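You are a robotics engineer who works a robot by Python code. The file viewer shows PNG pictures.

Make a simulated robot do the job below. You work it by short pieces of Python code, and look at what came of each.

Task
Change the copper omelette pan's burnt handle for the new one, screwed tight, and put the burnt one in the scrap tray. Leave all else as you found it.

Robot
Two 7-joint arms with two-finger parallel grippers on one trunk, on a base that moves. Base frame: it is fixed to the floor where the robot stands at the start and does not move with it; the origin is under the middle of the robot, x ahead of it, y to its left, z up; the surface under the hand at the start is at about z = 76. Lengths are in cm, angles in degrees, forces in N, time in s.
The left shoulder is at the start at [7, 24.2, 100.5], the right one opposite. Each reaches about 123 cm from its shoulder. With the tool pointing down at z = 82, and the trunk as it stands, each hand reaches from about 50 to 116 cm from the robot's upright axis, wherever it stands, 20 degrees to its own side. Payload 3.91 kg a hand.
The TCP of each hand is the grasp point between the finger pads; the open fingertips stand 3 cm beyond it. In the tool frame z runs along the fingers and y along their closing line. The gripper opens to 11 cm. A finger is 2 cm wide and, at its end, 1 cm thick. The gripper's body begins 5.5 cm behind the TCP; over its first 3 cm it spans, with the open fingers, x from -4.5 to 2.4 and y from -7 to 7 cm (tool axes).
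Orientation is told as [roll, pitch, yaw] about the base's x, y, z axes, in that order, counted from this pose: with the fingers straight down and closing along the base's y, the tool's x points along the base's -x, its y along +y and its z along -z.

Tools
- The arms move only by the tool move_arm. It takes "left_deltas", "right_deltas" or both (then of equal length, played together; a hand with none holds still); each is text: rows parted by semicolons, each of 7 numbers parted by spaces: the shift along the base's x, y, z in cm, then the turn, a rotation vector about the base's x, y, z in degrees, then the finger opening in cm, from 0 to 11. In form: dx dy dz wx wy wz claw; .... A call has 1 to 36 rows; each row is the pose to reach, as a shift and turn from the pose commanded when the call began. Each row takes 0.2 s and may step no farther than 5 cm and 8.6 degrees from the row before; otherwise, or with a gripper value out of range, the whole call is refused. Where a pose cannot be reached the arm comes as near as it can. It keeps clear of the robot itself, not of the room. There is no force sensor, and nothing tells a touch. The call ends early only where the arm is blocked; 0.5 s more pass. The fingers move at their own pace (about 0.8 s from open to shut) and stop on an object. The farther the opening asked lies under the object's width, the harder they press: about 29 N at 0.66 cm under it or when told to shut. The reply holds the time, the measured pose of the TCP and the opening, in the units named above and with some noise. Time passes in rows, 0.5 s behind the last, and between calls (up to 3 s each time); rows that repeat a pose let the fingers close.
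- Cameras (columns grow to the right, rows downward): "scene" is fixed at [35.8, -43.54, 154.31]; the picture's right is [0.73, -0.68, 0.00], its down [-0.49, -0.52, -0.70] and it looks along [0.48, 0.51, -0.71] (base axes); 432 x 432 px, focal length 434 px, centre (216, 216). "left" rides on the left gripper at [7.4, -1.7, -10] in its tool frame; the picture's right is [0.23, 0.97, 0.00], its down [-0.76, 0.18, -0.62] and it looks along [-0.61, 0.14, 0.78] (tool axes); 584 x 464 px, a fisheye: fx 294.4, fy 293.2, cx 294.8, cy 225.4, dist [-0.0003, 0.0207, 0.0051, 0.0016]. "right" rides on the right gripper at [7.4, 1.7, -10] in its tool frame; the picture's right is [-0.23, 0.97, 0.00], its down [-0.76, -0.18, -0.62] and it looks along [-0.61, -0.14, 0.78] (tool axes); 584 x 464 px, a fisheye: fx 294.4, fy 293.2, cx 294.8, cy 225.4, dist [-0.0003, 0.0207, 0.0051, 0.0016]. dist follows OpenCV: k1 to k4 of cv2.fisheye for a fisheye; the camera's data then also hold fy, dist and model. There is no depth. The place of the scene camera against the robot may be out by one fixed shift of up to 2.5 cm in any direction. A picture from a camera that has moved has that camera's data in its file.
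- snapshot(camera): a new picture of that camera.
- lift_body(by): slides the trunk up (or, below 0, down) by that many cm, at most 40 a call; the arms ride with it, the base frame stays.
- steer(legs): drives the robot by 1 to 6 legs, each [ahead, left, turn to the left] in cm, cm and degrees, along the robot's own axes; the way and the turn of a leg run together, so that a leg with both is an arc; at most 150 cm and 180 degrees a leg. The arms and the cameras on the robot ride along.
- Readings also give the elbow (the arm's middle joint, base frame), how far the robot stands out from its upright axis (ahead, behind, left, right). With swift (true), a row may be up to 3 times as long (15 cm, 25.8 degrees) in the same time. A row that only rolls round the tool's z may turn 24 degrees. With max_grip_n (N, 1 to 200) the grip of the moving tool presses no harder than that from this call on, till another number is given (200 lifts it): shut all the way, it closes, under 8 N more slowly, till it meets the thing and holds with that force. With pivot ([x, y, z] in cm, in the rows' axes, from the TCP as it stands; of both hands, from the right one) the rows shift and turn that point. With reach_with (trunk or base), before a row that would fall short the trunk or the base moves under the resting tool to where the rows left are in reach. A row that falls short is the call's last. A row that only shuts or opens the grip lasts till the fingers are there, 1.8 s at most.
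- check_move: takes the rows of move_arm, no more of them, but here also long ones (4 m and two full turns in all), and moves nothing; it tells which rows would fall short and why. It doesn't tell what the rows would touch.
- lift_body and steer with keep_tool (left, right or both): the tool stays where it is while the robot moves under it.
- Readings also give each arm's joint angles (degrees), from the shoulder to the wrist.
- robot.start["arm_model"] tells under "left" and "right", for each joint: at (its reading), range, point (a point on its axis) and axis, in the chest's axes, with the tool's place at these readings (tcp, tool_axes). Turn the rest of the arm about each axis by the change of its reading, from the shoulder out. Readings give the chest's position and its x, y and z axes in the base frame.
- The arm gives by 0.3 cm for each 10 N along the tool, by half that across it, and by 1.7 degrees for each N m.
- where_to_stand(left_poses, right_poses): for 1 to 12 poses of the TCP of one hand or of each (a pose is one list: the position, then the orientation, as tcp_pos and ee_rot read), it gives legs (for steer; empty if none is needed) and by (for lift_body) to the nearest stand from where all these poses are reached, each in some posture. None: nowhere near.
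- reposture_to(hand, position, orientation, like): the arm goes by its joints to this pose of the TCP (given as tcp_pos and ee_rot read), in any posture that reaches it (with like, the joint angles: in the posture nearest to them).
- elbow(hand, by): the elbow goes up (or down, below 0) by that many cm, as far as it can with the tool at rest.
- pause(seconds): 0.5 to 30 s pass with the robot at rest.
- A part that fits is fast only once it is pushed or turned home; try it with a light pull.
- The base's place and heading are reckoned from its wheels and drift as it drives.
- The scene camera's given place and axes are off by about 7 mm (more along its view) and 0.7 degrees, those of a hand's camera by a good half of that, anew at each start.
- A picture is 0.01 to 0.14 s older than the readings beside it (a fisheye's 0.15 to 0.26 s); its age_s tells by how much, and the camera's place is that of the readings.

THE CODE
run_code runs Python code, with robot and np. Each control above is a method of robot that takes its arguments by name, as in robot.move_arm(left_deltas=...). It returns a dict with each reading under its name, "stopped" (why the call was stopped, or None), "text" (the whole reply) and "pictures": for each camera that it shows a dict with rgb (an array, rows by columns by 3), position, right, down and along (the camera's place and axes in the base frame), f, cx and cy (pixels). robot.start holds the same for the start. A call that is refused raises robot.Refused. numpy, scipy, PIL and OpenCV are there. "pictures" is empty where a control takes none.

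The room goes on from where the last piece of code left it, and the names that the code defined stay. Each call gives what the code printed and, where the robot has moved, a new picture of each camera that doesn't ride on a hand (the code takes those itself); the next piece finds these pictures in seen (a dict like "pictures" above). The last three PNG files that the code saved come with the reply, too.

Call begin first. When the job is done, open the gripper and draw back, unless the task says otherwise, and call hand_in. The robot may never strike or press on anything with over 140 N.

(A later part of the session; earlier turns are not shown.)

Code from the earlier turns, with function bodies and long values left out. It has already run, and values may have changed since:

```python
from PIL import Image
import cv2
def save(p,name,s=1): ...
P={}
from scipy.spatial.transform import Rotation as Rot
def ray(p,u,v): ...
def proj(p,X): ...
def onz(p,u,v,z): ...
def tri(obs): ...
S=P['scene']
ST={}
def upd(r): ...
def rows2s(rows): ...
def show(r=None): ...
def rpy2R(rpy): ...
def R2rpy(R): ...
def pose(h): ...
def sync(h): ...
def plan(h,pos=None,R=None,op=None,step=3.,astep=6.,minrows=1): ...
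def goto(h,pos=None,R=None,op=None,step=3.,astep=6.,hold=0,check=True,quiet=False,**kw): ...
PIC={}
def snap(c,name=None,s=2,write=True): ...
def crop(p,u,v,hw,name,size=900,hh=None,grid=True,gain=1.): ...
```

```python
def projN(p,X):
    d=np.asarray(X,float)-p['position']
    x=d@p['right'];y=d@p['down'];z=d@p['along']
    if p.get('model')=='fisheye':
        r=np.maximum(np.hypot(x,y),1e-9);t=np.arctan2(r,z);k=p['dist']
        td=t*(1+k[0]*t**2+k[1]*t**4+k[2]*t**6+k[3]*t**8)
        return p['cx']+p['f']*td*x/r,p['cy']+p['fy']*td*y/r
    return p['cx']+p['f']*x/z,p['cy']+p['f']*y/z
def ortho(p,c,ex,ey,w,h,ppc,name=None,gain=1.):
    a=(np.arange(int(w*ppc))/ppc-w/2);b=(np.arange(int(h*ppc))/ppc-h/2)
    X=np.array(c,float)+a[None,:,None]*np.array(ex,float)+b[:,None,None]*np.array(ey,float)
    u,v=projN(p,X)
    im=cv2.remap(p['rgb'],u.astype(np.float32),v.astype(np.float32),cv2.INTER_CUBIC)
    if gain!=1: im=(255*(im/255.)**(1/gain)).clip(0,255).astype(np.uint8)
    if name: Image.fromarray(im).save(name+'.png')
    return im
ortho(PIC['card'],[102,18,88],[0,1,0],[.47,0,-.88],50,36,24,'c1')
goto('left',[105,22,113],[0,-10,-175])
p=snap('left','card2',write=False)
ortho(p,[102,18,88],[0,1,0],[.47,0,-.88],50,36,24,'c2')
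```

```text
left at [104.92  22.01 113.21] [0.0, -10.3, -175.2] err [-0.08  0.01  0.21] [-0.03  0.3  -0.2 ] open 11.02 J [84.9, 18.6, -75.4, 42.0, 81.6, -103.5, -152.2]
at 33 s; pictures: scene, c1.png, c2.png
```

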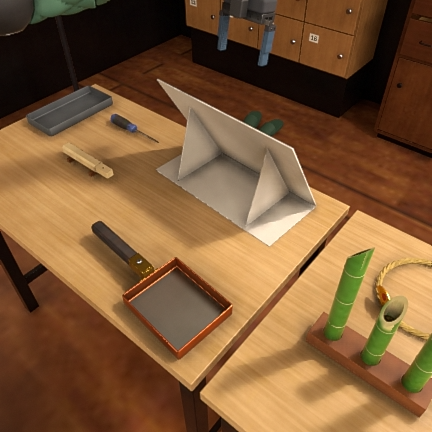

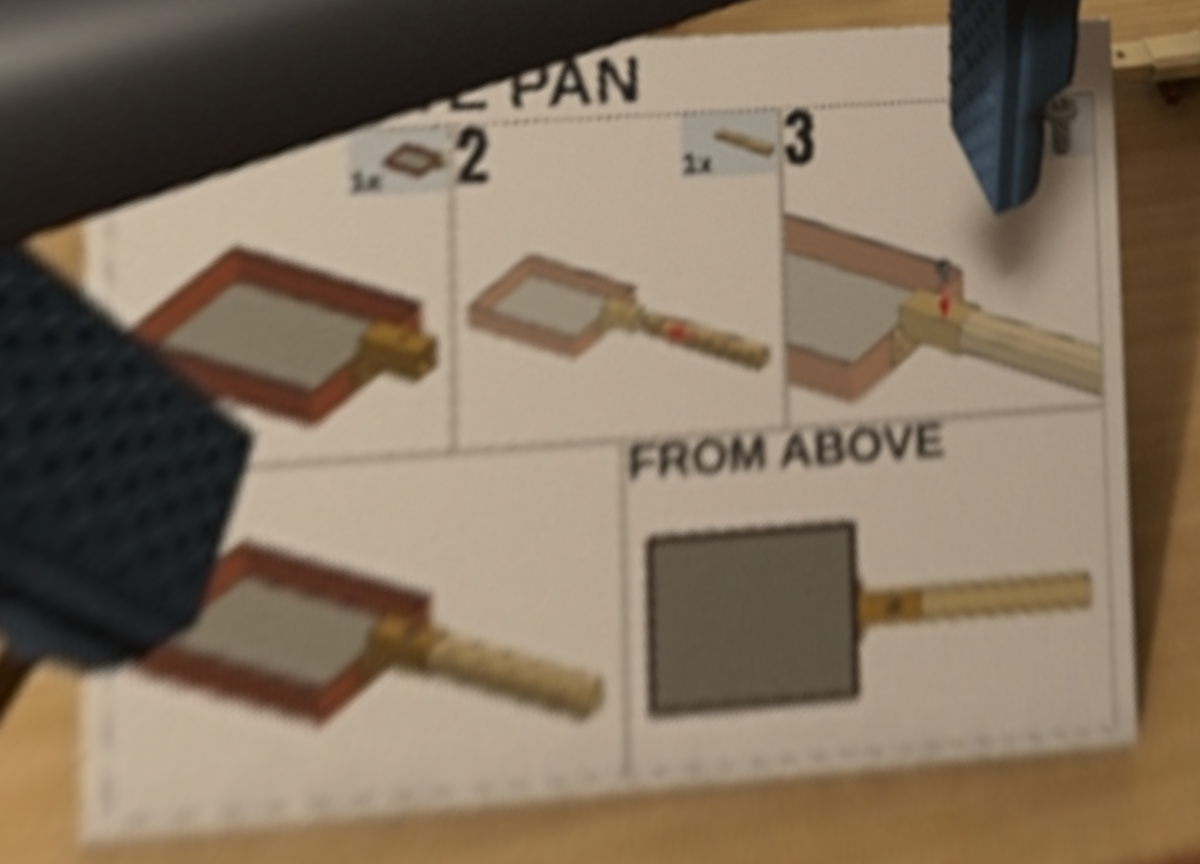

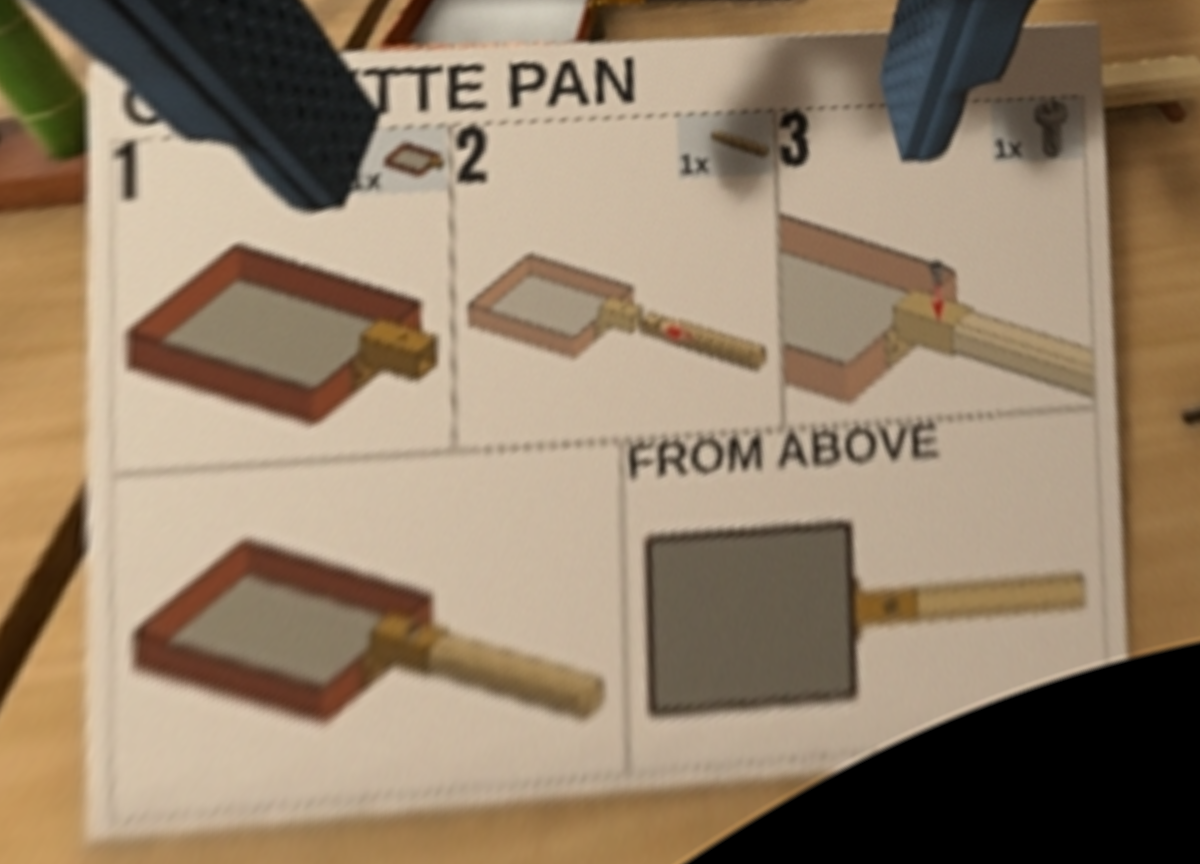

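```python
goto('left',[100,35,118],[0,0,-120],quiet=True)
goto('left',[76,46,105],[0,0,0])
def camtool(h,p):
    t,R=p['tcp']
    return R.T@(p['position']-t),R.T@np.array([p['right'],p['down'],p['along']]).T
CT={'left':camtool('left',PIC['a1'])}
print(CT['left'],camtool('left',PIC['b1']))
def pixdir(h,u,v):
    pp=dict(PIC['a1']);c,M=CT[h];pp.update(position=c,right=M[:,0],down=M[:,1],along=M[:,2])
    return ray(pp,u,v)
def viewpose(h,X,rpy,u,v,d):
    c,dr=pixdir(h,u,v);return np.array(X)-rpy2R(rpy)@(c+d*dr)
H,_=tri([(PIC['b1'],222,115.5),(P['left'],375,190.5),(PIC['a1'],498.5,272)]);print(H,_)
views=[([0,0,0],295,150,20),([0,0,0],160,60,24),([0,0,0],440,90,24),([0,15,0],295,220,20),([0,0,45],300,60,20),([0,0,90],295,150,20),([10,0,90],440,100,26),([0,0,-45],295,200,22),([0,0,-90],295,150,20),([0,0,-90],160,60,26),([-20,0,0],290,120,21),([20,0,0],290,120,21),([0,-25,0],300,130,22),([0,0,0],295,130,35)]
for rpy,u,v,d in views: print(rpy,viewpose('left',H,rpy,u,v,d))
```

```text
left at [ 75.67  46.11 105.3 ] [0.0, 0.0, -0.2] err [-0.33  0.11  0.3 ] [ 0.   0.  -0.2] open 11.02 J [65.9, 64.7, -67.9, 101.9, 79.8, -91.8, 34.8]
(array([ 7.49, -1.69, -9.92]), array([[ 0.22, -0.76, -0.61],
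       [ 0.97,  0.18,  0.14],
       [-0.  , -0.62,  0.78]])) (array([  7.4 ,  -1.95, -10.09]), array([[ 0.23, -0.76, -0.61],
       [ 0.97,  0.18,  0.14],
       [-0.  , -0.62,  0.78]]))
[75.72 46.32 79.39] [0.24, 0.13, 0.18]
[0, 0, 0] [75.34 46.17 87.76]
[0, 0, 0] [79.41 57.38 91.24]
[0, 0, 0] [82.04 36.53 90.52]
[0, 15, 0] [73.04 45.25 86.26]
[0, 0, 45] [78.95 50.76 89.35]
[0, 0, 90] [75.87 45.94 87.76]
[10, 0, 90] [88.75 51.76 89.97]
[0, 0, -45] [71.87 48.65 87.79]
[0, 0, -90] [75.57 46.7  87.76]
[0, 0, -90] [87.56 42.95 93.05]
[-20, 0, 0] [76.82 50.27 88.65]
[20, 0, 0] [76.82 43.39 89.02]
[0, -25, 0] [71.42 45.94 89.26]
[0, 0, 0] [ 71.59  45.29 102.37]
at 41 s; pictures: scene
```

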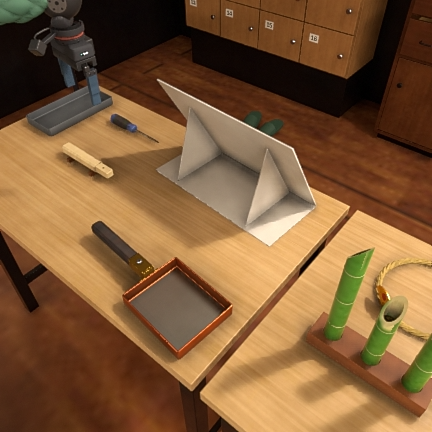

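```python
for i in range(3):
    r=robot.snapshot(camera='left');print(r.keys(),r['text'][:200]);p=r['pictures']['left'];print(np.array2string(p['position'],precision=4),np.array2string(p['along'],precision=5),p['age_s'])
for i in range(4):
    r=upd(robot.pause(seconds=0.5));print(r['left_tcp_pos'],r['left_ee_rot'],r['right_tcp_pos'],r['right_ee_rot'],r['chest position'],r['robot x, y, heading'],r['clock'])
    p=robot.snapshot(camera='left')['pictures']['left'];print(np.array2string(p['position'],precision=4),np.array2string(p['along'],precision=5),p['age_s'])
```

```text
dict_keys(['stopped', 'text', 'taken', 'pictures']) taken
[ 68.18  44.41 115.2 ] [ 0.6061  0.1386 -0.7833] 0.16
dict_keys(['stopped', 'text', 'taken', 'pictures']) taken
[ 68.18  44.41 115.2 ] [ 0.6061  0.1386 -0.7833] 0.16
dict_keys(['stopped', 'text', 'taken', 'pictures']) taken
[ 68.18  44.41 115.2 ] [ 0.6061  0.1386 -0.7833] 0.16
[75.8, 46.05, 105.24] [0.0, 0.0, -0.2] [85.15, -34.02, 134.24] [-0.1, 0.2, 0.0] [1.29, 0.17, 133.21] [0.04, 0.25, -0.1] 41.6
[ 68.41  44.34 115.22] [ 0.606   0.1405 -0.783 ] 0.172
[75.78, 46.06, 105.26] [0.0, 0.0, -0.2] [85.12, -34.02, 134.26] [-0.1, 0.2, 0.0] [1.27, 0.18, 133.21] [0.04, 0.25, -0.1] 42.1
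[ 68.39  44.36 115.23] [ 0.6063  0.1406 -0.7827] 0.184
[75.78, 46.05, 105.25] [0.0, 0.0, -0.2] [85.13, -34.02, 134.26] [-0.1, 0.2, 0.0] [1.28, 0.17, 133.21] [0.04, 0.25, -0.1] 42.6
[ 68.39  44.35 115.23] [ 0.6062  0.1405 -0.7828] 0.162
[75.78, 46.06, 105.25] [0.0, 0.0, -0.2] [85.13, -34.02, 134.26] [-0.1, 0.2, 0.0] [1.28, 0.17, 133.21] [0.04, 0.25, -0.1] 43.1
[ 68.39  44.35 115.23] [ 0.6062  0.1405 -0.7828] 0.174
at 43 s; pictures: scene
```

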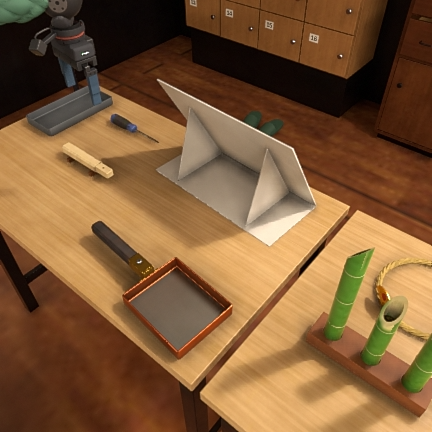

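```python
sync('left');sync('right')
def look(c,name=None,s=2,write=True,wait=1.):
    upd(robot.pause(seconds=wait));return snap(c,name,s,write)
p=look('left','k',write=False);CT['left']=camtool('left',p);print(CT['left'])
p=look('right','k',write=False);CT['right']=camtool('right',p);print(CT['right'])
views=[([0,0,0],295,130,35),([0,0,0],295,150,21),([0,0,0],160,60,25),([0,0,0],400,110,25),([0,15,0],295,220,22),([0,0,45],300,60,21),([0,0,90],295,150,21),([0,0,90],170,80,26),([20,0,0],290,120,22),([-20,0,0],290,120,22),([0,-25,0],300,130,23),([0,0,-45],295,200,23),([0,0,-90],295,150,21),([0,0,-90],440,90,26)]
for i,(rpy,u,v,d) in enumerate(views):
    t=viewpose('left',H,rpy,u,v,d)
    assert t[2]>87 and t[0]<82,t
    r=goto('left',t,rpy,quiet=True)
    if r is None or r['stopped']: break
    look('left','L%d'%i,write=False)
    print(i,ST['left_tcp_pos'],t)
ims=[crop(PIC['L%d'%i],*proj(PIC['L%d'%i],H),25,None,size=250) for i in range(len(views))]
ims+=[ims[0]*0]*(15-len(ims))
Image.fromarray(np.vstack([np.hstack(ims[i*5:i*5+5]) for i in range(3)])).save('c1.png')
```

```text
(array([ 7.38, -1.74, -9.98]), array([[ 0.23, -0.76, -0.61],
       [ 0.97,  0.18,  0.14],
       [-0.  , -0.62,  0.78]]))
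(array([  7.43,   1.74, -10.11]), array([[-0.22, -0.76, -0.61],
       [ 0.97, -0.18, -0.14],
       [-0.  , -0.62,  0.78]]))
0 [71.55, 45.19, 102.4] [ 71.55  45.28 102.33]
1 [74.87, 46.14, 88.59] [74.88 46.09 88.63]
2 [79.11, 57.54, 92.11] [79.16 57.79 92.09]
3 [79.21, 38.42, 92.28] [79.12 38.35 92.1 ]
4 [72.23, 44.92, 88.08] [72.22 44.97 88.08]
5 [78.99, 50.56, 90.18] [78.84 50.63 90.28]
6 [76.17, 45.43, 88.47] [75.95 45.48 88.63]
7 [64.89, 47.73, 92.93] [64.87 47.96 93.07]
8 [76.44, 42.87, 90.03] [76.45 43.05 89.86]
9 [76.49, 50.64, 89.62] [76.45 50.54 89.51]
10 [70.79, 45.87, 89.84] [70.69 45.86 89.9 ]
11 [71.47, 49.08, 88.51] [71.36 48.99 88.58]
12 [75.61, 47.08, 88.56] [75.49 47.16 88.63]
13 [65.01, 39.99, 92.08] [65.   40.12 92.2 ]
at 86 s; pictures: scene, c1.png
```

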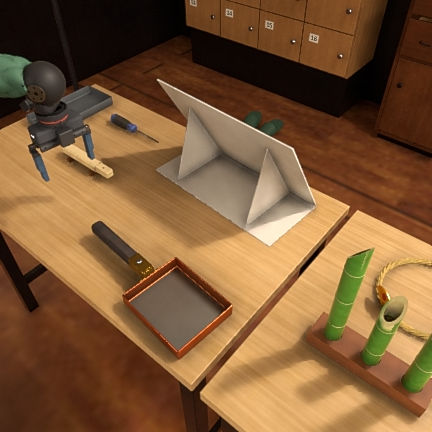

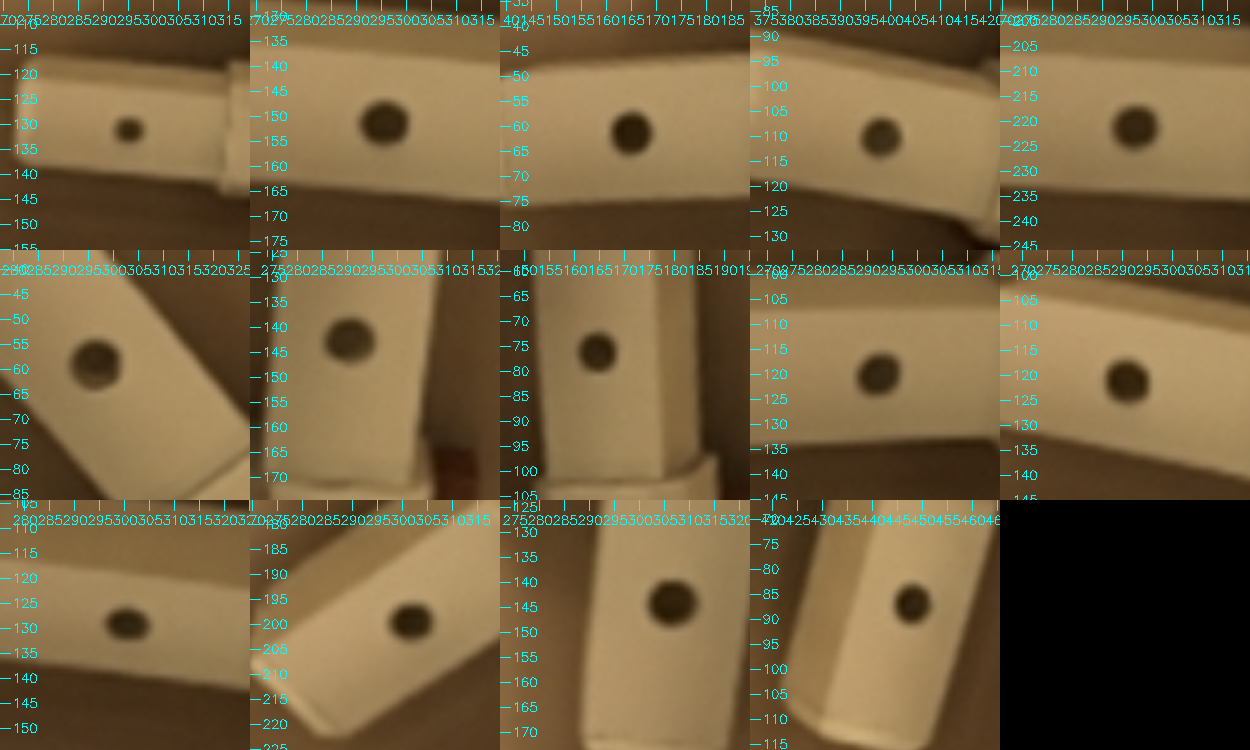

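```python
from scipy.optimize import least_squares
from scipy import ndimage as ndi
def blob(p,u,v,hw=16):
    g=p['rgb'].astype(float).mean(2);u=int(round(u));v=int(round(v))
    sub=cv2.resize(g[v-hw:v+hw+1,u-hw:u+hw+1],None,fx=8,fy=8,interpolation=cv2.INTER_CUBIC)
    th=(np.percentile(sub,80)+sub[40:-40,40:-40].min())/2+3
    lab,n=ndi.label(sub<th);best=None
    for i in range(1,n+1):
        m=lab==i
        if m[0].any() or m[-1].any() or m[:,0].any() or m[:,-1].any() or m.sum()<500: continue
        y,x=ndi.center_of_mass(m);c=np.array([(x+.5)/8-.5+u-hw,(y+.5)/8-.5+v-hw])
        dd=np.hypot(*(c-[u,v]))
        if best is None or dd<best[0]: best=(dd,c,np.sqrt(m.sum()/np.pi)/8)
    return best[1],best[2]
def corr(p,x):
    q=dict(p);M=np.array([p['right'],p['down'],p['along']]).T
    U,_,Vt=np.linalg.svd(M);M=U@Vt
    q['position']=p['position']+M@x[:3]
    M2=M@Rot.from_rotvec(x[3:6],degrees=True).as_matrix()
    q['right'],q['down'],q['along']=M2.T
    return q
OBL=[(PIC['L%d'%i],blob(PIC['L%d'%i],*proj(PIC['L%d'%i],H))[0]) for i in range(14)]
def res(x): return np.concatenate([proj(corr(p,x),x[6:9])-uv for p,uv in OBL]+[x[:3]/.4*.3,x[3:6]/.4*.3])
s=least_squares(res,np.r_[np.zeros(6),H]);print(s.x,s.fun.reshape(-1,2).T)
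print(np.sqrt(np.diag(np.linalg.inv(s.jac.T@s.jac)))*np.std(s.fun))
CAL={'left':s.x[:6]};H=s.x[6:9]
```

```text
[-0.11  0.54  0.2   0.26 -0.19  0.26 76.27 46.37 79.48] [[ 0.01 -0.77 -0.13 -0.76 -0.47  1.16 -0.46  0.52  0.62  0.08  0.5  -0.75  0.44  0.05 -0.08  0.15 -0.14]
 [-0.    1.1   0.05 -2.06  0.77  0.34 -0.08 -0.1   1.   -0.45 -0.1   0.15 -0.85  0.07  0.4   0.19  0.19]]
[0.08 0.11 0.09 0.28 0.2  0.13 0.02 0.02 0.07]
at 86 s; pictures: none, as the robot has not moved
```

```python
def C(name):
    p=PIC[name];h=p.get('hand')
    return corr(p,CAL[h]) if h in CAL else p
_snap=snap
def snap(c,name=None,s=2,write=True):
    p=_snap(c,name,s,write);p['hand']=c;return p
for k in PIC:
    if k!='k': PIC[k]['hand']='left'
SC=np.array([63.9,11,80.3])
goto('left',[64,30,96],[0,0,-90],quiet=True)
views=[([0,0,-90],295,150,18),([0,0,-45],295,130,18),([0,0,0],295,150,18),([0,-30,0],295,190,20),([0,25,0],295,180,18),([0,0,50],295,130,18),([0,0,90],295,150,18)]
for i,(rpy,u,v,d) in enumerate(views):
    t=viewpose('left',SC,rpy,u,v,d)
    print(t)
    if t[2]<87.5: t[2]=87.5
    r=goto('left',t,rpy,quiet=True)
    if r is None or r['stopped']: break
    look('left','M%d'%i,write=False)
ims=[crop(C('M%d'%i),*proj(C('M%d'%i),SC),65,None,size=520,gain=1.3) for i in range(len(views))]
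Image.fromarray(np.vstack([np.hstack(ims[0:2]),np.hstack(ims[2:4])])).save('c1.png')
Image.fromarray(np.vstack([np.hstack(ims[4:6]),np.hstack([ims[6],ims[6]*0])])).save('c2.png')
save(PIC['M3'],'c3.png',2)
```

```text
[63.95 10.67 86.8 ]
[65.14 10.2  87.25]
[64.23 11.05 86.8 ]
[57.94 10.32 85.01]
[65.15 10.68 85.97]
[64.59 12.3  87.25]
[63.85 11.33 86.8 ]
at 110 s; pictures: scene, c1.png, c2.png, c3.png
```

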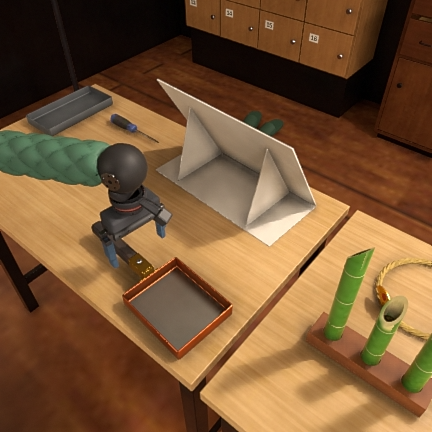

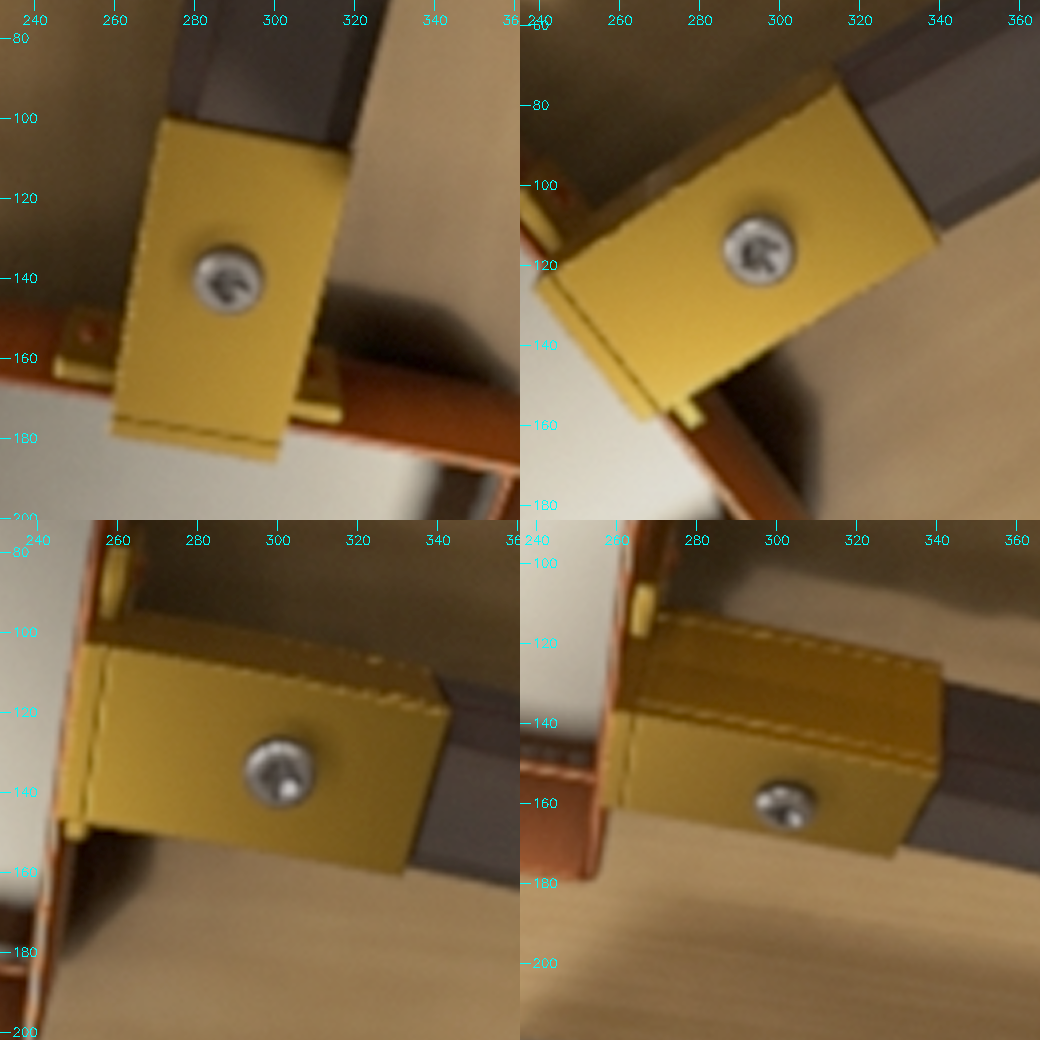

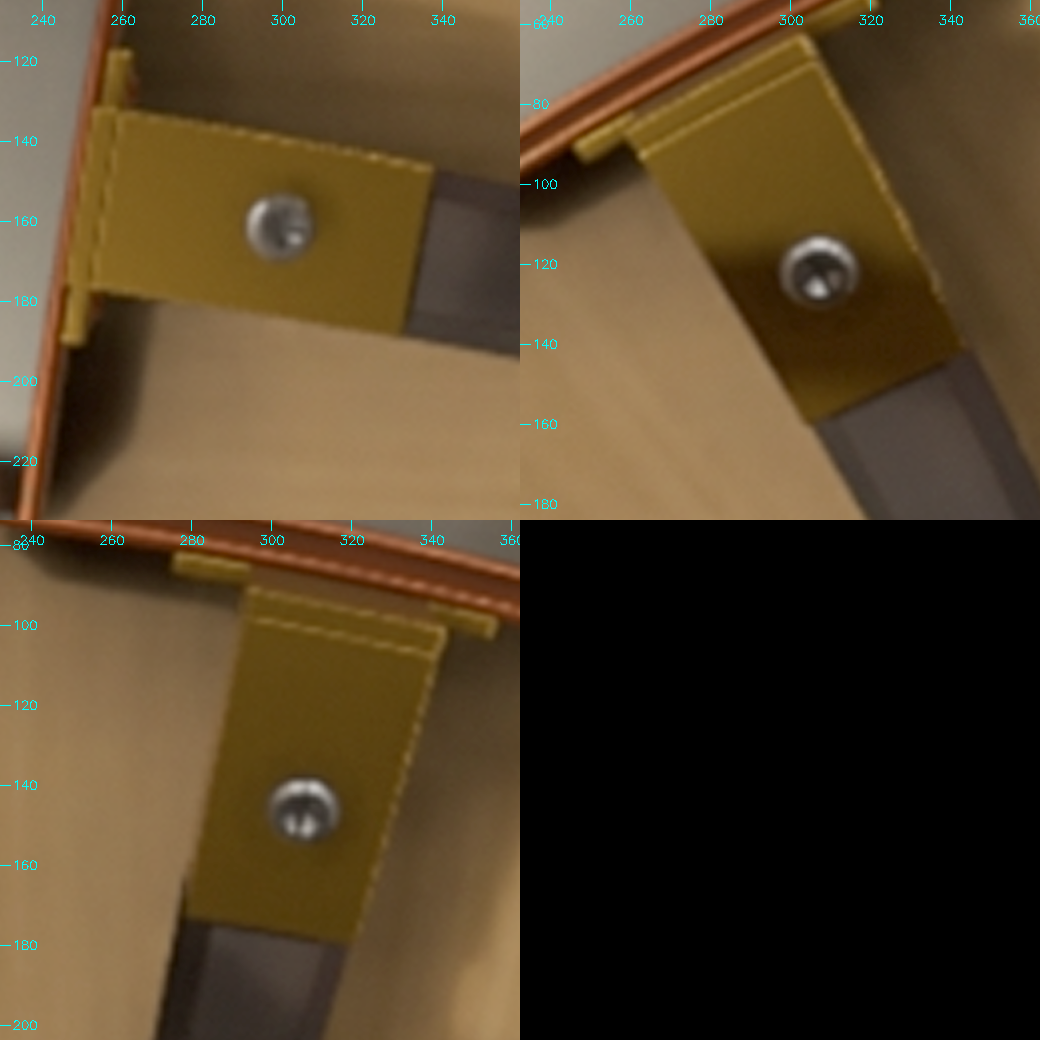

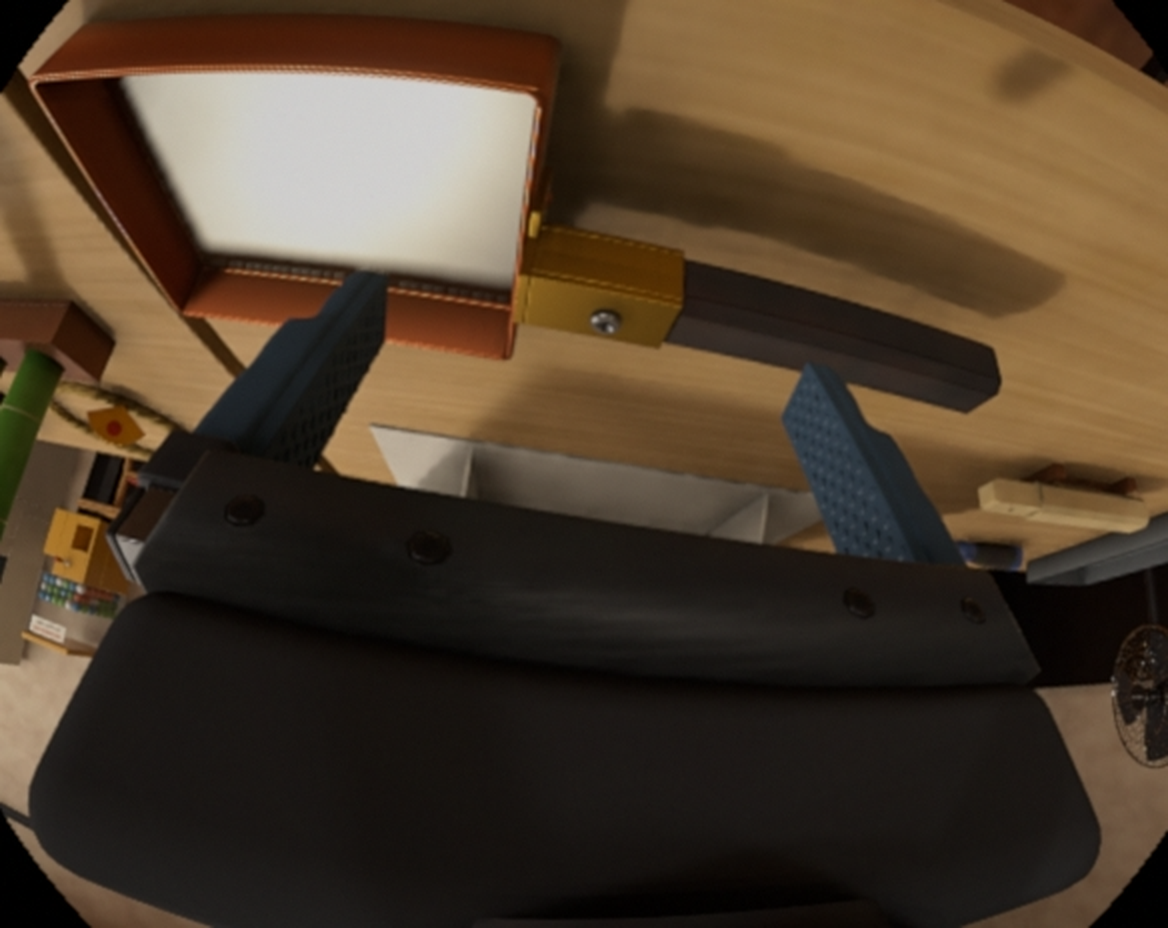

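```python
pts={0:((0,0),dict(A=(165,117),B=(351,152),C=(276,463),D=(110,433),S=(228,280))),
1:((520,0),dict(A=(836,82),B=(940,240),C=(644,421),D=(536,287),S=(759,251))),
2:((0,520),dict(A=(449,710),B=(404,876),C=(58,819),D=(83,643),S=(279,772))),
3:((520,520),dict(A=(939,773),B=(893,858),C=(603,806),D=(610,707),S=(785,806))),
4:((0,0),dict(A=(434,166),B=(405,335),C=(73,287),D=(95,108),S=(280,227))),
5:((520,0),dict(A=(964,348),B=(809,424),C=(623,125),D=(804,34),S=(819,272))),
6:((0,520),dict(A=(357,944),B=(187,918),C=(248,587),D=(446,630),S=(304,810)))}
OBM={}
for i,(off,d) in pts.items():
    c0=proj(C('M%d'%i),SC)
    for k,xy in d.items(): OBM[(i,k)]=c0+(np.array(xy)-off-260)/4
K={}
for k in 'ABCDS':
    K[k],e=tri([(C('M%d'%i),*OBM[(i,k)]) for i in range(7)]);print(k,K[k],e)
def res(x):
    r=[proj(corr(p,x),x[6:9])-uv for p,uv in OBL]
    for (i,k),uv in OBM.items():
        j=9+3*'ABCDS'.index(k);r.append((proj(corr(PIC['M%d'%i],x),x[j:j+3])-uv)*.6)
    return np.concatenate(r+[x[:3]/.4*.5,x[3:6]/.4*.5])
s=least_squares(res,np.r_[CAL['left'],H,np.concatenate([K[k] for k in 'ABCDS'])]);print(s.x.reshape(-1,3),np.std(s.fun));print(s.fun.reshape(-1,2).T)
```

```text
A [61.87 13.25 81.03] [0.17, 0.09, 0.12, 0.08, 0.08, 0.08, 0.12]
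B [64.61 13.35 81.08] [0.14, 0.07, 0.13, 0.09, 0.09, 0.03, 0.09]
C [64.84  7.97 81.03] [0.13, 0.05, 0.1, 0.07, 0.17, 0.05, 0.12]
D [62.03  7.88 81.01] [0.13, 0.06, 0.11, 0.08, 0.06, 0.08, 0.13]
S [63.32 11.04 81.34] [0.12, 0.07, 0.11, 0.08, 0.05, 0.08, 0.13]
[[-0.24  0.42  0.12]
 [-0.06 -0.03  0.47]
 [76.28 46.34 79.46]
 [61.86 13.22 80.98]
 [64.62 13.32 81.04]
 [64.84  7.91 80.97]
 [62.01  7.84 80.95]
 [63.32 11.   81.29]] 0.5880894245135171
[[-0.31 -0.48 -0.27 -1.05 -0.02  1.37  0.27  0.67  0.72  0.31  0.61 -0.32  1.12 -0.15 -0.72 -0.23  0.19 -0.29 -0.21  1.25  0.91  0.67  0.22  0.78
  -0.88 -0.84 -0.59 -0.68 -0.8  -0.19  0.02 -0.31  0.29 -0.   -0.57 -0.67 -1.45 -0.37 -0.3   0.85  0.27  0.21 -0.24  0.28 -0.29  0.09  0.21 -0.42
  -0.2  -0.29  0.15 -0.04]
 [-0.54  1.24  0.45 -2.26  0.64  0.37 -0.29 -0.17  1.18 -0.33 -0.16  0.21 -0.28  0.26 -0.55 -0.53 -0.81 -0.55 -0.38  0.44  0.16  0.32 -0.2  -0.02
  -0.28 -0.56 -0.58 -0.46 -0.22  0.3   0.53  0.05  0.52  0.36  0.33  0.25 -0.07  0.09  0.26 -0.68 -0.39  0.38 -0.45 -0.87  0.41  0.43  0.86  0.54
   0.68  0.52 -0.08  0.59]]
at 110 s; pictures: none, as the robot has not moved
```

```python
CAL['left']=s.x[:6];H=s.x[6:9]
for j,k in enumerate('ABCDS'): K[k]=s.x[9+3*j:12+3*j]
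SC=K['S']
goto('left',[66,25,98],[0,0,45],quiet=True)
goto('left',[80,58,100],[0,0,0],quiet=True)
print(onz(C('b2'),170,122.5,76.5),onz(C('b2'),358,131,77.5))
SD=np.array([96,62,77.5])
views=[([0,0,0],295,130,24),([0,-25,0],295,190,24),([0,12,0],295,120,24)]
for i,(rpy,u,v,d) in enumerate(views):
    t=viewpose('left',SD,rpy,u,v,d)
    print(t)
    if t[2]<86: t[2]=86
    r=goto('left',t,rpy,quiet=True)
    if r is None or r['stopped']: break
    look('left','N%d'%i,write=False)
ims=[crop(C('N%d'%i),*proj(C('N%d'%i),SD-[0,2,0]),150,None,size=1200,hh=45,gain=1.4) for i in range(len(views))]
Image.fromarray(np.vstack(ims)).save('c1.png')
```

```text
[97.06 49.02 76.5 ] [93.78 68.96 77.5 ]
[95.46 61.83 90.1 ]
[87.19 60.83 84.94]
[98.88 62.01 90.03]
CHECK: left hand would fall short: row 7 (row 7: the arm is stretched; short by 0.9 cm and 3.0 degrees; the last pose is in reach with the trunk moved by -10.0 cm; with reach_with the robot looks for a place from which the rows are in reach)
Traceback (most recent call last):
  File "code18", line 17, in <module>
    ims=[crop(C('N%d'%i),*proj(C('N%d'%i),SD-[0,2,0]),150,None,size=1200,hh=45,gain=1.4) for i in range(len(views))]
              ~^^^^^^^^^
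  File "code16", line 3, in C
    p=PIC[name];h=p.get('hand')
      ~~~^^^^^^
KeyError: 'N2'
at 122 s; pictures: scene
```

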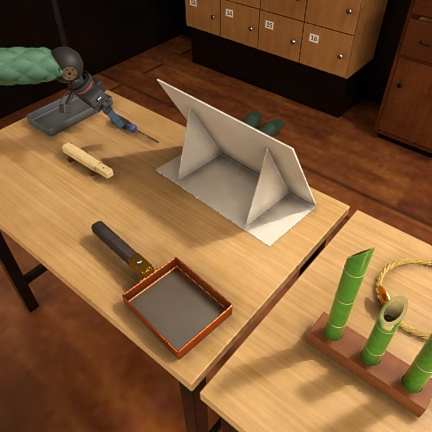

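```python
goto('left',[88,61,92],[0,-10,0],quiet=True)
r=upd(robot.lift_body(by=-14,keep_tool='both'));upd(robot.pause(seconds=1));show();sync('left');sync('right')
t=viewpose('left',SD,[0,8,0],295,110,24)
r=goto('left',t,[0,8,0]);look('left','N2',write=False)
ims=[crop(C('N%d'%i),*proj(C('N%d'%i),SD-[0,2,0]),150,None,size=1200,hh=45,gain=1.4) for i in range(3)]
Image.fromarray(np.vstack(ims)).save('c1.png')
for i in range(3): print(proj(C('N%d'%i),SD-[0,2,0]))
```

```text
left [88.11, 60.84, 91.79] [-0.2, -10.2, 0.2] open 11.02 J [63.6, 60.0, -58.8, 78.4, 73.2, -84.6, 14.4] elb [34.57, 69.28, 108.15]
right [85.04, -34.06, 134.27] [-0.1, 0.2, 0.0] open 10.98 J [109.7, 44.6, -82.5, 79.8, 100.4, -112.9, 38.2] elb [45.5, -59.79, 133.71]
t 127.3 stopped None chest [1.24, 0.08, 119.45] base [0.04, 0.25, -0.1]
left at [98.62 62.28 90.56] [0.2, 8.3, -0.1] err [-0.17  0.09  0.23] [ 0.2   0.3  -0.13] open 11.02 J [76.2, 38.2, -64.1, 36.8, 69.0, -99.1, -4.2]
[274.08 113.62]
[276.47 167.91]
[272.38 101.54]
at 130 s; pictures: scene, c1.png
```

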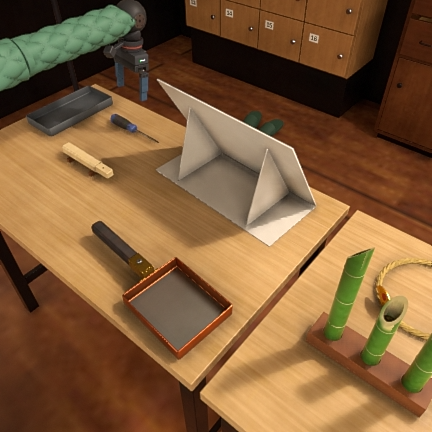

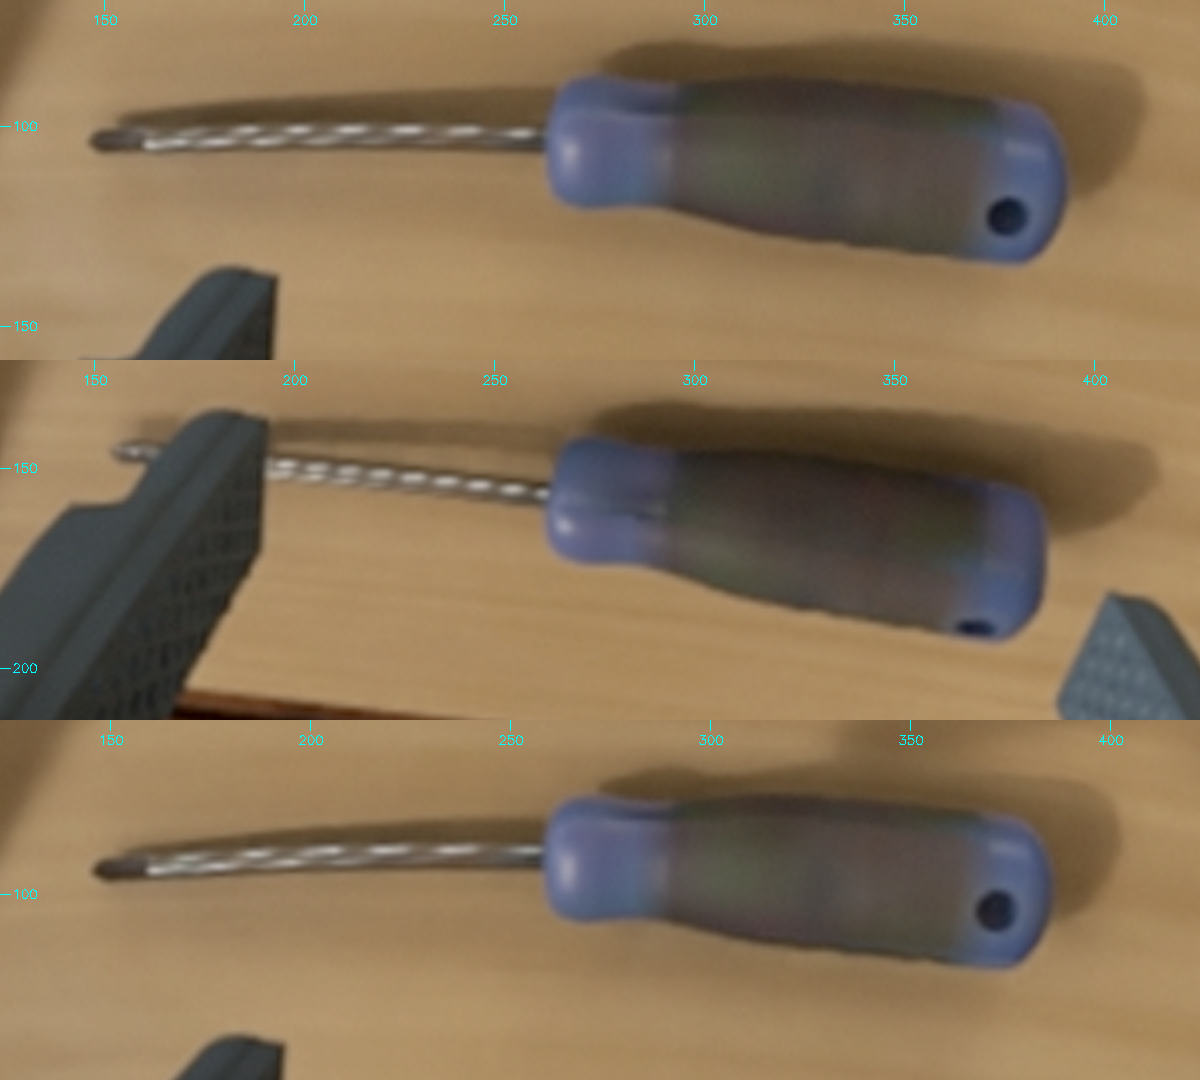

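```python
def cp(i,x,y): return (C('N%d'%i),*(proj(C('N%d'%i),SD-[0,2,0])+(np.array([x,y-360*i])-[600,180])/4))
tip=tri([cp(0,89,141),cp(1,110,451),cp(2,93,871)]);print('tip',tip)
neck=tri([cp(0,548,139),cp(1,550,494),cp(2,546,857)]);print('neck',neck)
end=tri([cp(0,1067,186),cp(1,1047,568),cp(2,1053,893)]);print('end',end)
hole=tri([cp(0,1007,216),cp(1,974,628),cp(2,995,911)]);print('hole',hole)
# handle widths
for nm,a,b in [('collar',(595,75),(590,207)),('neck',(660,83),(657,208)),('mid',(800,78),(795,235)),('rear',(1005,101),(1000,262))]:
    A=onz(*cp(0,*a),77.3);B=onz(*cp(0,*b),77.3);o,d=ray(*cp(0,*a));o2,d2=ray(*cp(0,*b));print(nm,(A+B)/2,np.linalg.norm(d-d2)*np.linalg.norm((A+B)/2-o))
# table height by texture match
def ncc(a,b):
    f=lambda im:(lambda g:cv2.GaussianBlur(g,(0,0),1.5)-cv2.GaussianBlur(g,(0,0),10))(im.astype(np.float32).mean(2))
    a=f(a);b=f(b);return (a*b).sum()/np.sqrt((a*a).sum()*(b*b).sum())
for z in np.arange(75,77.1,.2):
    print(round(z,1),round(ncc(ortho(C('M2'),[72,18,z],[0,1,0],[1,0,0],8,6,15),ortho(C('M3'),[72,18,z],[0,1,0],[1,0,0],8,6,15)),3),round(ncc(ortho(C('M2'),[58,20,z],[0,1,0],[1,0,0],12,4,15),ortho(C('M3'),[58,20,z],[0,1,0],[1,0,0],12,4,15)),3))
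def orthoz(name,c,w,h,ppc,out=None,gain=1.3,st=1):
    im=ortho(C(name),c,[0,-1,0],[-1,0,0],w,h,ppc,None,gain)
    for y in np.arange(np.ceil(c[1]-w/2),c[1]+w/2,st):
        X=int(round((c[1]+w/2-y)*ppc));cv2.line(im,(X,0),(X,10),(0,255,255),1);cv2.putText(im,'%d'%y,(X-8,24),0,.42,(0,255,255),1)
    for x in np.arange(np.ceil(c[0]-h/2),c[0]+h/2,st):
        Y=int(round((c[0]+h/2-x)*ppc));cv2.line(im,(0,Y),(10,Y),(0,255,255),1);cv2.putText(im,'%d'%x,(12,Y+4),0,.42,(0,255,255),1)
    if out: Image.fromarray(im).save(out+'.png')
    return im
Image.fromarray(np.vstack([orthoz(n,[75.5,53,79.5],24,8,50) for n in('L1','L2','L4')])).save('c1.png')
Image.fromarray(np.vstack([orthoz(n,[64,8,79.5],44,18,28) for n in('a1','M4')])).save('c2.png')
```

```text
tip (array([97.04, 48.77, 76.49]), [0.08, 0.02, 0.06])
neck (array([95.42, 58.79, 77.03]), [0.08, 0.02, 0.07])
end (array([93.64, 68.98, 77.61]), [0.1, 0.06, 0.08])
hole (array([94.28, 67.47, 79.07]), [0.08, 0.02, 0.06])
collar [95.31 59.7  77.3 ] 2.640374929472544
neck [95.14 60.97 77.3 ] 2.5001231571088276
mid [94.74 63.67 77.3 ] 3.159098509293436
rear [94.14 67.83 77.3 ] 3.320581839590944
75.0 0.221 0.213
75.2 0.22 0.351
75.4 0.159 0.522
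75.6 0.113 0.692
75.8 0.06 0.803
76.0 0.0 0.8
76.2 -0.018 0.675
76.4 0.039 0.477
76.6 0.112 0.271
76.8 0.146 0.103
77.0 0.123 -0.016
at 130 s; pictures: c1.png, c2.png
```

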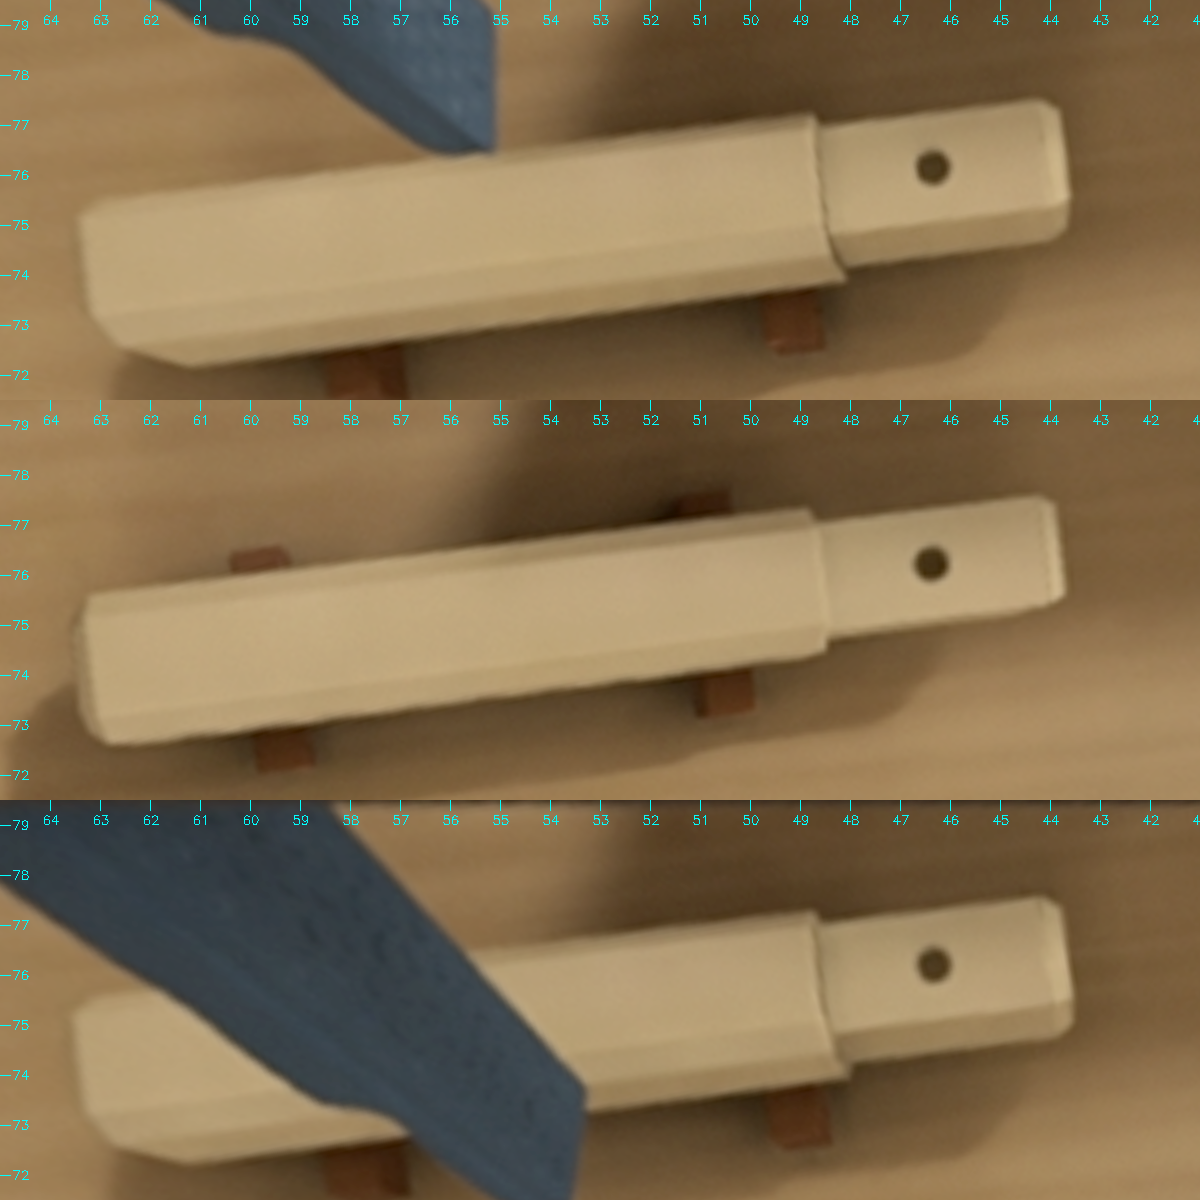

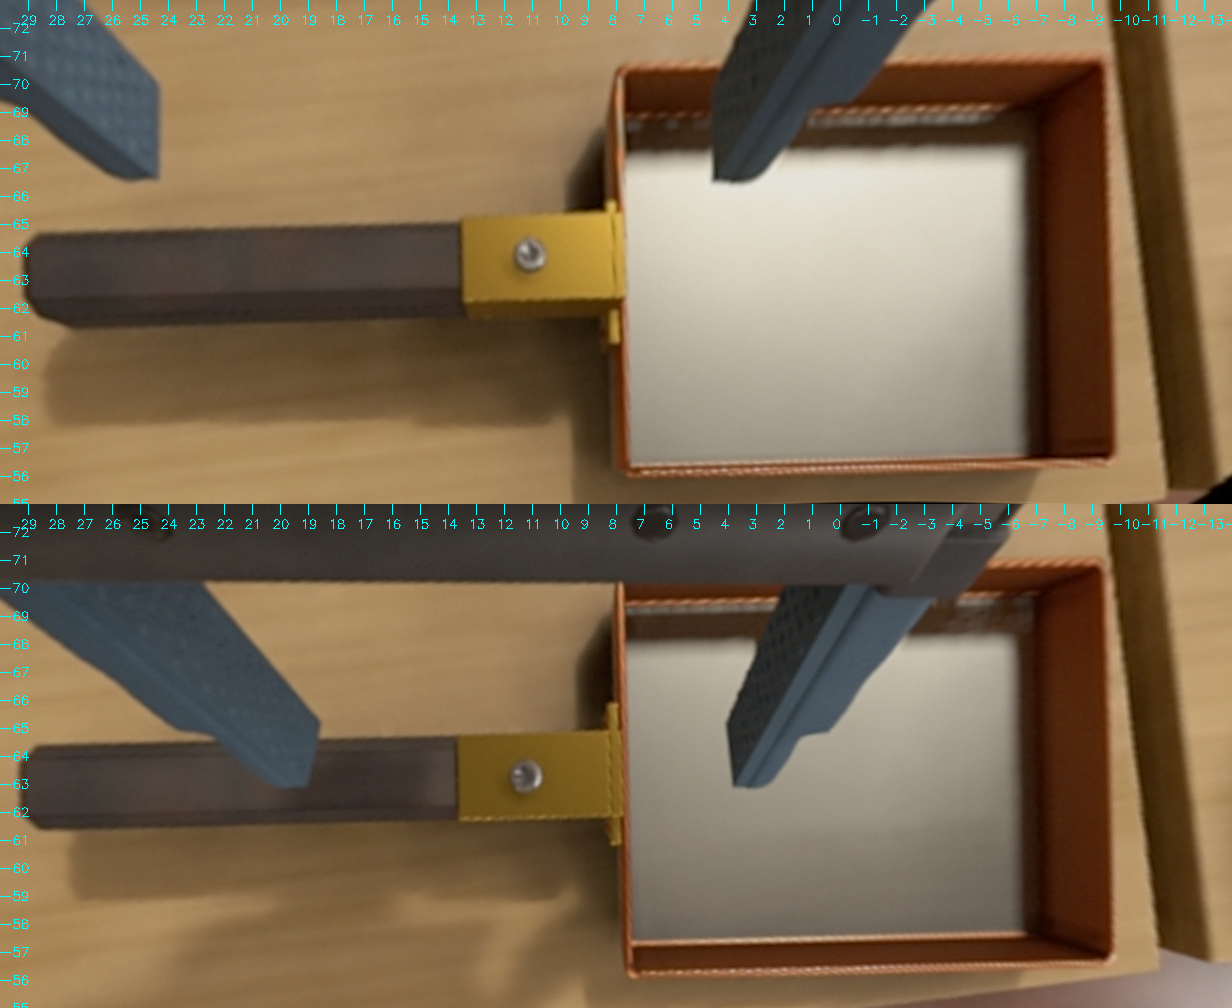

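```python
SD0=dict(tip=tip[0],neck=neck[0],end=end[0])
goto('left',[85,60,98],[0,0,0],quiet=True)
goto('right',[66,-15,125],[0,0,0],quiet=True)
goto('right',[63,5,100],[0,0,0])
views=[([0,0,0],295,150,19),([0,0,-45],295,130,19),([0,0,-90],295,150,19),([0,0,-90],170,80,25),([0,-25,0],295,170,22),([0,15,0],295,190,21),([0,0,0],430,80,25),([0,0,0],170,80,25),([0,0,50],295,130,19),([0,0,90],295,150,19),([0,0,150],295,120,22),([0,0,90],295,120,30)]
for i,(rpy,u,v,d) in enumerate(views):
    t=viewpose('right',SC,rpy,u,v,d)
    if t[2]<87.5: t[2]=87.5
    r=goto('right',t,rpy,quiet=True)
    if r is None or r['stopped']: break
    look('right','R%d'%i,write=False)
    print(i,t,ST['right_joint angles'])
n=i+1
ims=[crop(C('R%d'%i),*proj(C('R%d'%i),SC),25,None,size=300,gain=1.1,grid=False) for i in range(len(views)) if 'R%d'%i in PIC]
ims+=[ims[0]*0]*(12-len(ims))
Image.fromarray(np.vstack([np.hstack(ims[i*4:i*4+4]) for i in range(3)])).save('c1.png')
```

```text
right at [63.15  4.82 99.95] [-0.1, -0.2, -0.1] err [ 0.15 -0.18 -0.05] [-0.1 -0.2 -0.1] open 10.98 J [101.3, 25.8, -102.4, 115.4, 95.3, -78.7, 88.1]
0 [63.23 10.96 88.55] [93.6, 17.6, -107.1, 109.3, 87.0, -73.5, 91.7]
1 [63.87 10.02 89.03] [93.6, 19.0, -106.1, 109.4, 87.7, -74.9, 135.1]
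2 [63.28 11.09 88.55] [60.4, 17.2, -70.8, 109.2, 65.0, -106.9, 173.2]
3 [71.91  4.74 93.91] [67.2, 22.2, -69.4, 103.5, 71.1, -105.2, 164.8]
4 [57.02 11.54 88.67] [79.2, 18.4, -97.1, 123.5, 50.8, -93.9, 105.9]
5 [62.1  11.71 89.64] [75.3, 18.6, -85.5, 104.3, 90.9, -94.1, 85.5]
6 [65.17 -0.33 93.58] [79.9, 32.0, -86.0, 115.3, 80.7, -92.2, 82.6]
7 [69.58 19.6  93.91] [80.6, 10.5, -86.0, 95.8, 80.1, -92.9, 84.7]
8 [64.25 11.63 89.03] [79.9, 19.3, -91.2, 107.9, 78.9, -88.3, 38.8]
9 [63.36 10.92 88.55] [81.7, 20.1, -94.0, 109.3, 79.8, -85.7, 0.0]
10 [62.77 11.6  92.1 ] [85.5, 19.3, -94.4, 110.0, 83.7, -85.9, -58.7]
11 [63.02  9.36 99.7 ] [89.0, 22.0, -89.4, 112.5, 88.6, -90.4, 0.2]
at 176 s; pictures: scene, c1.png
```

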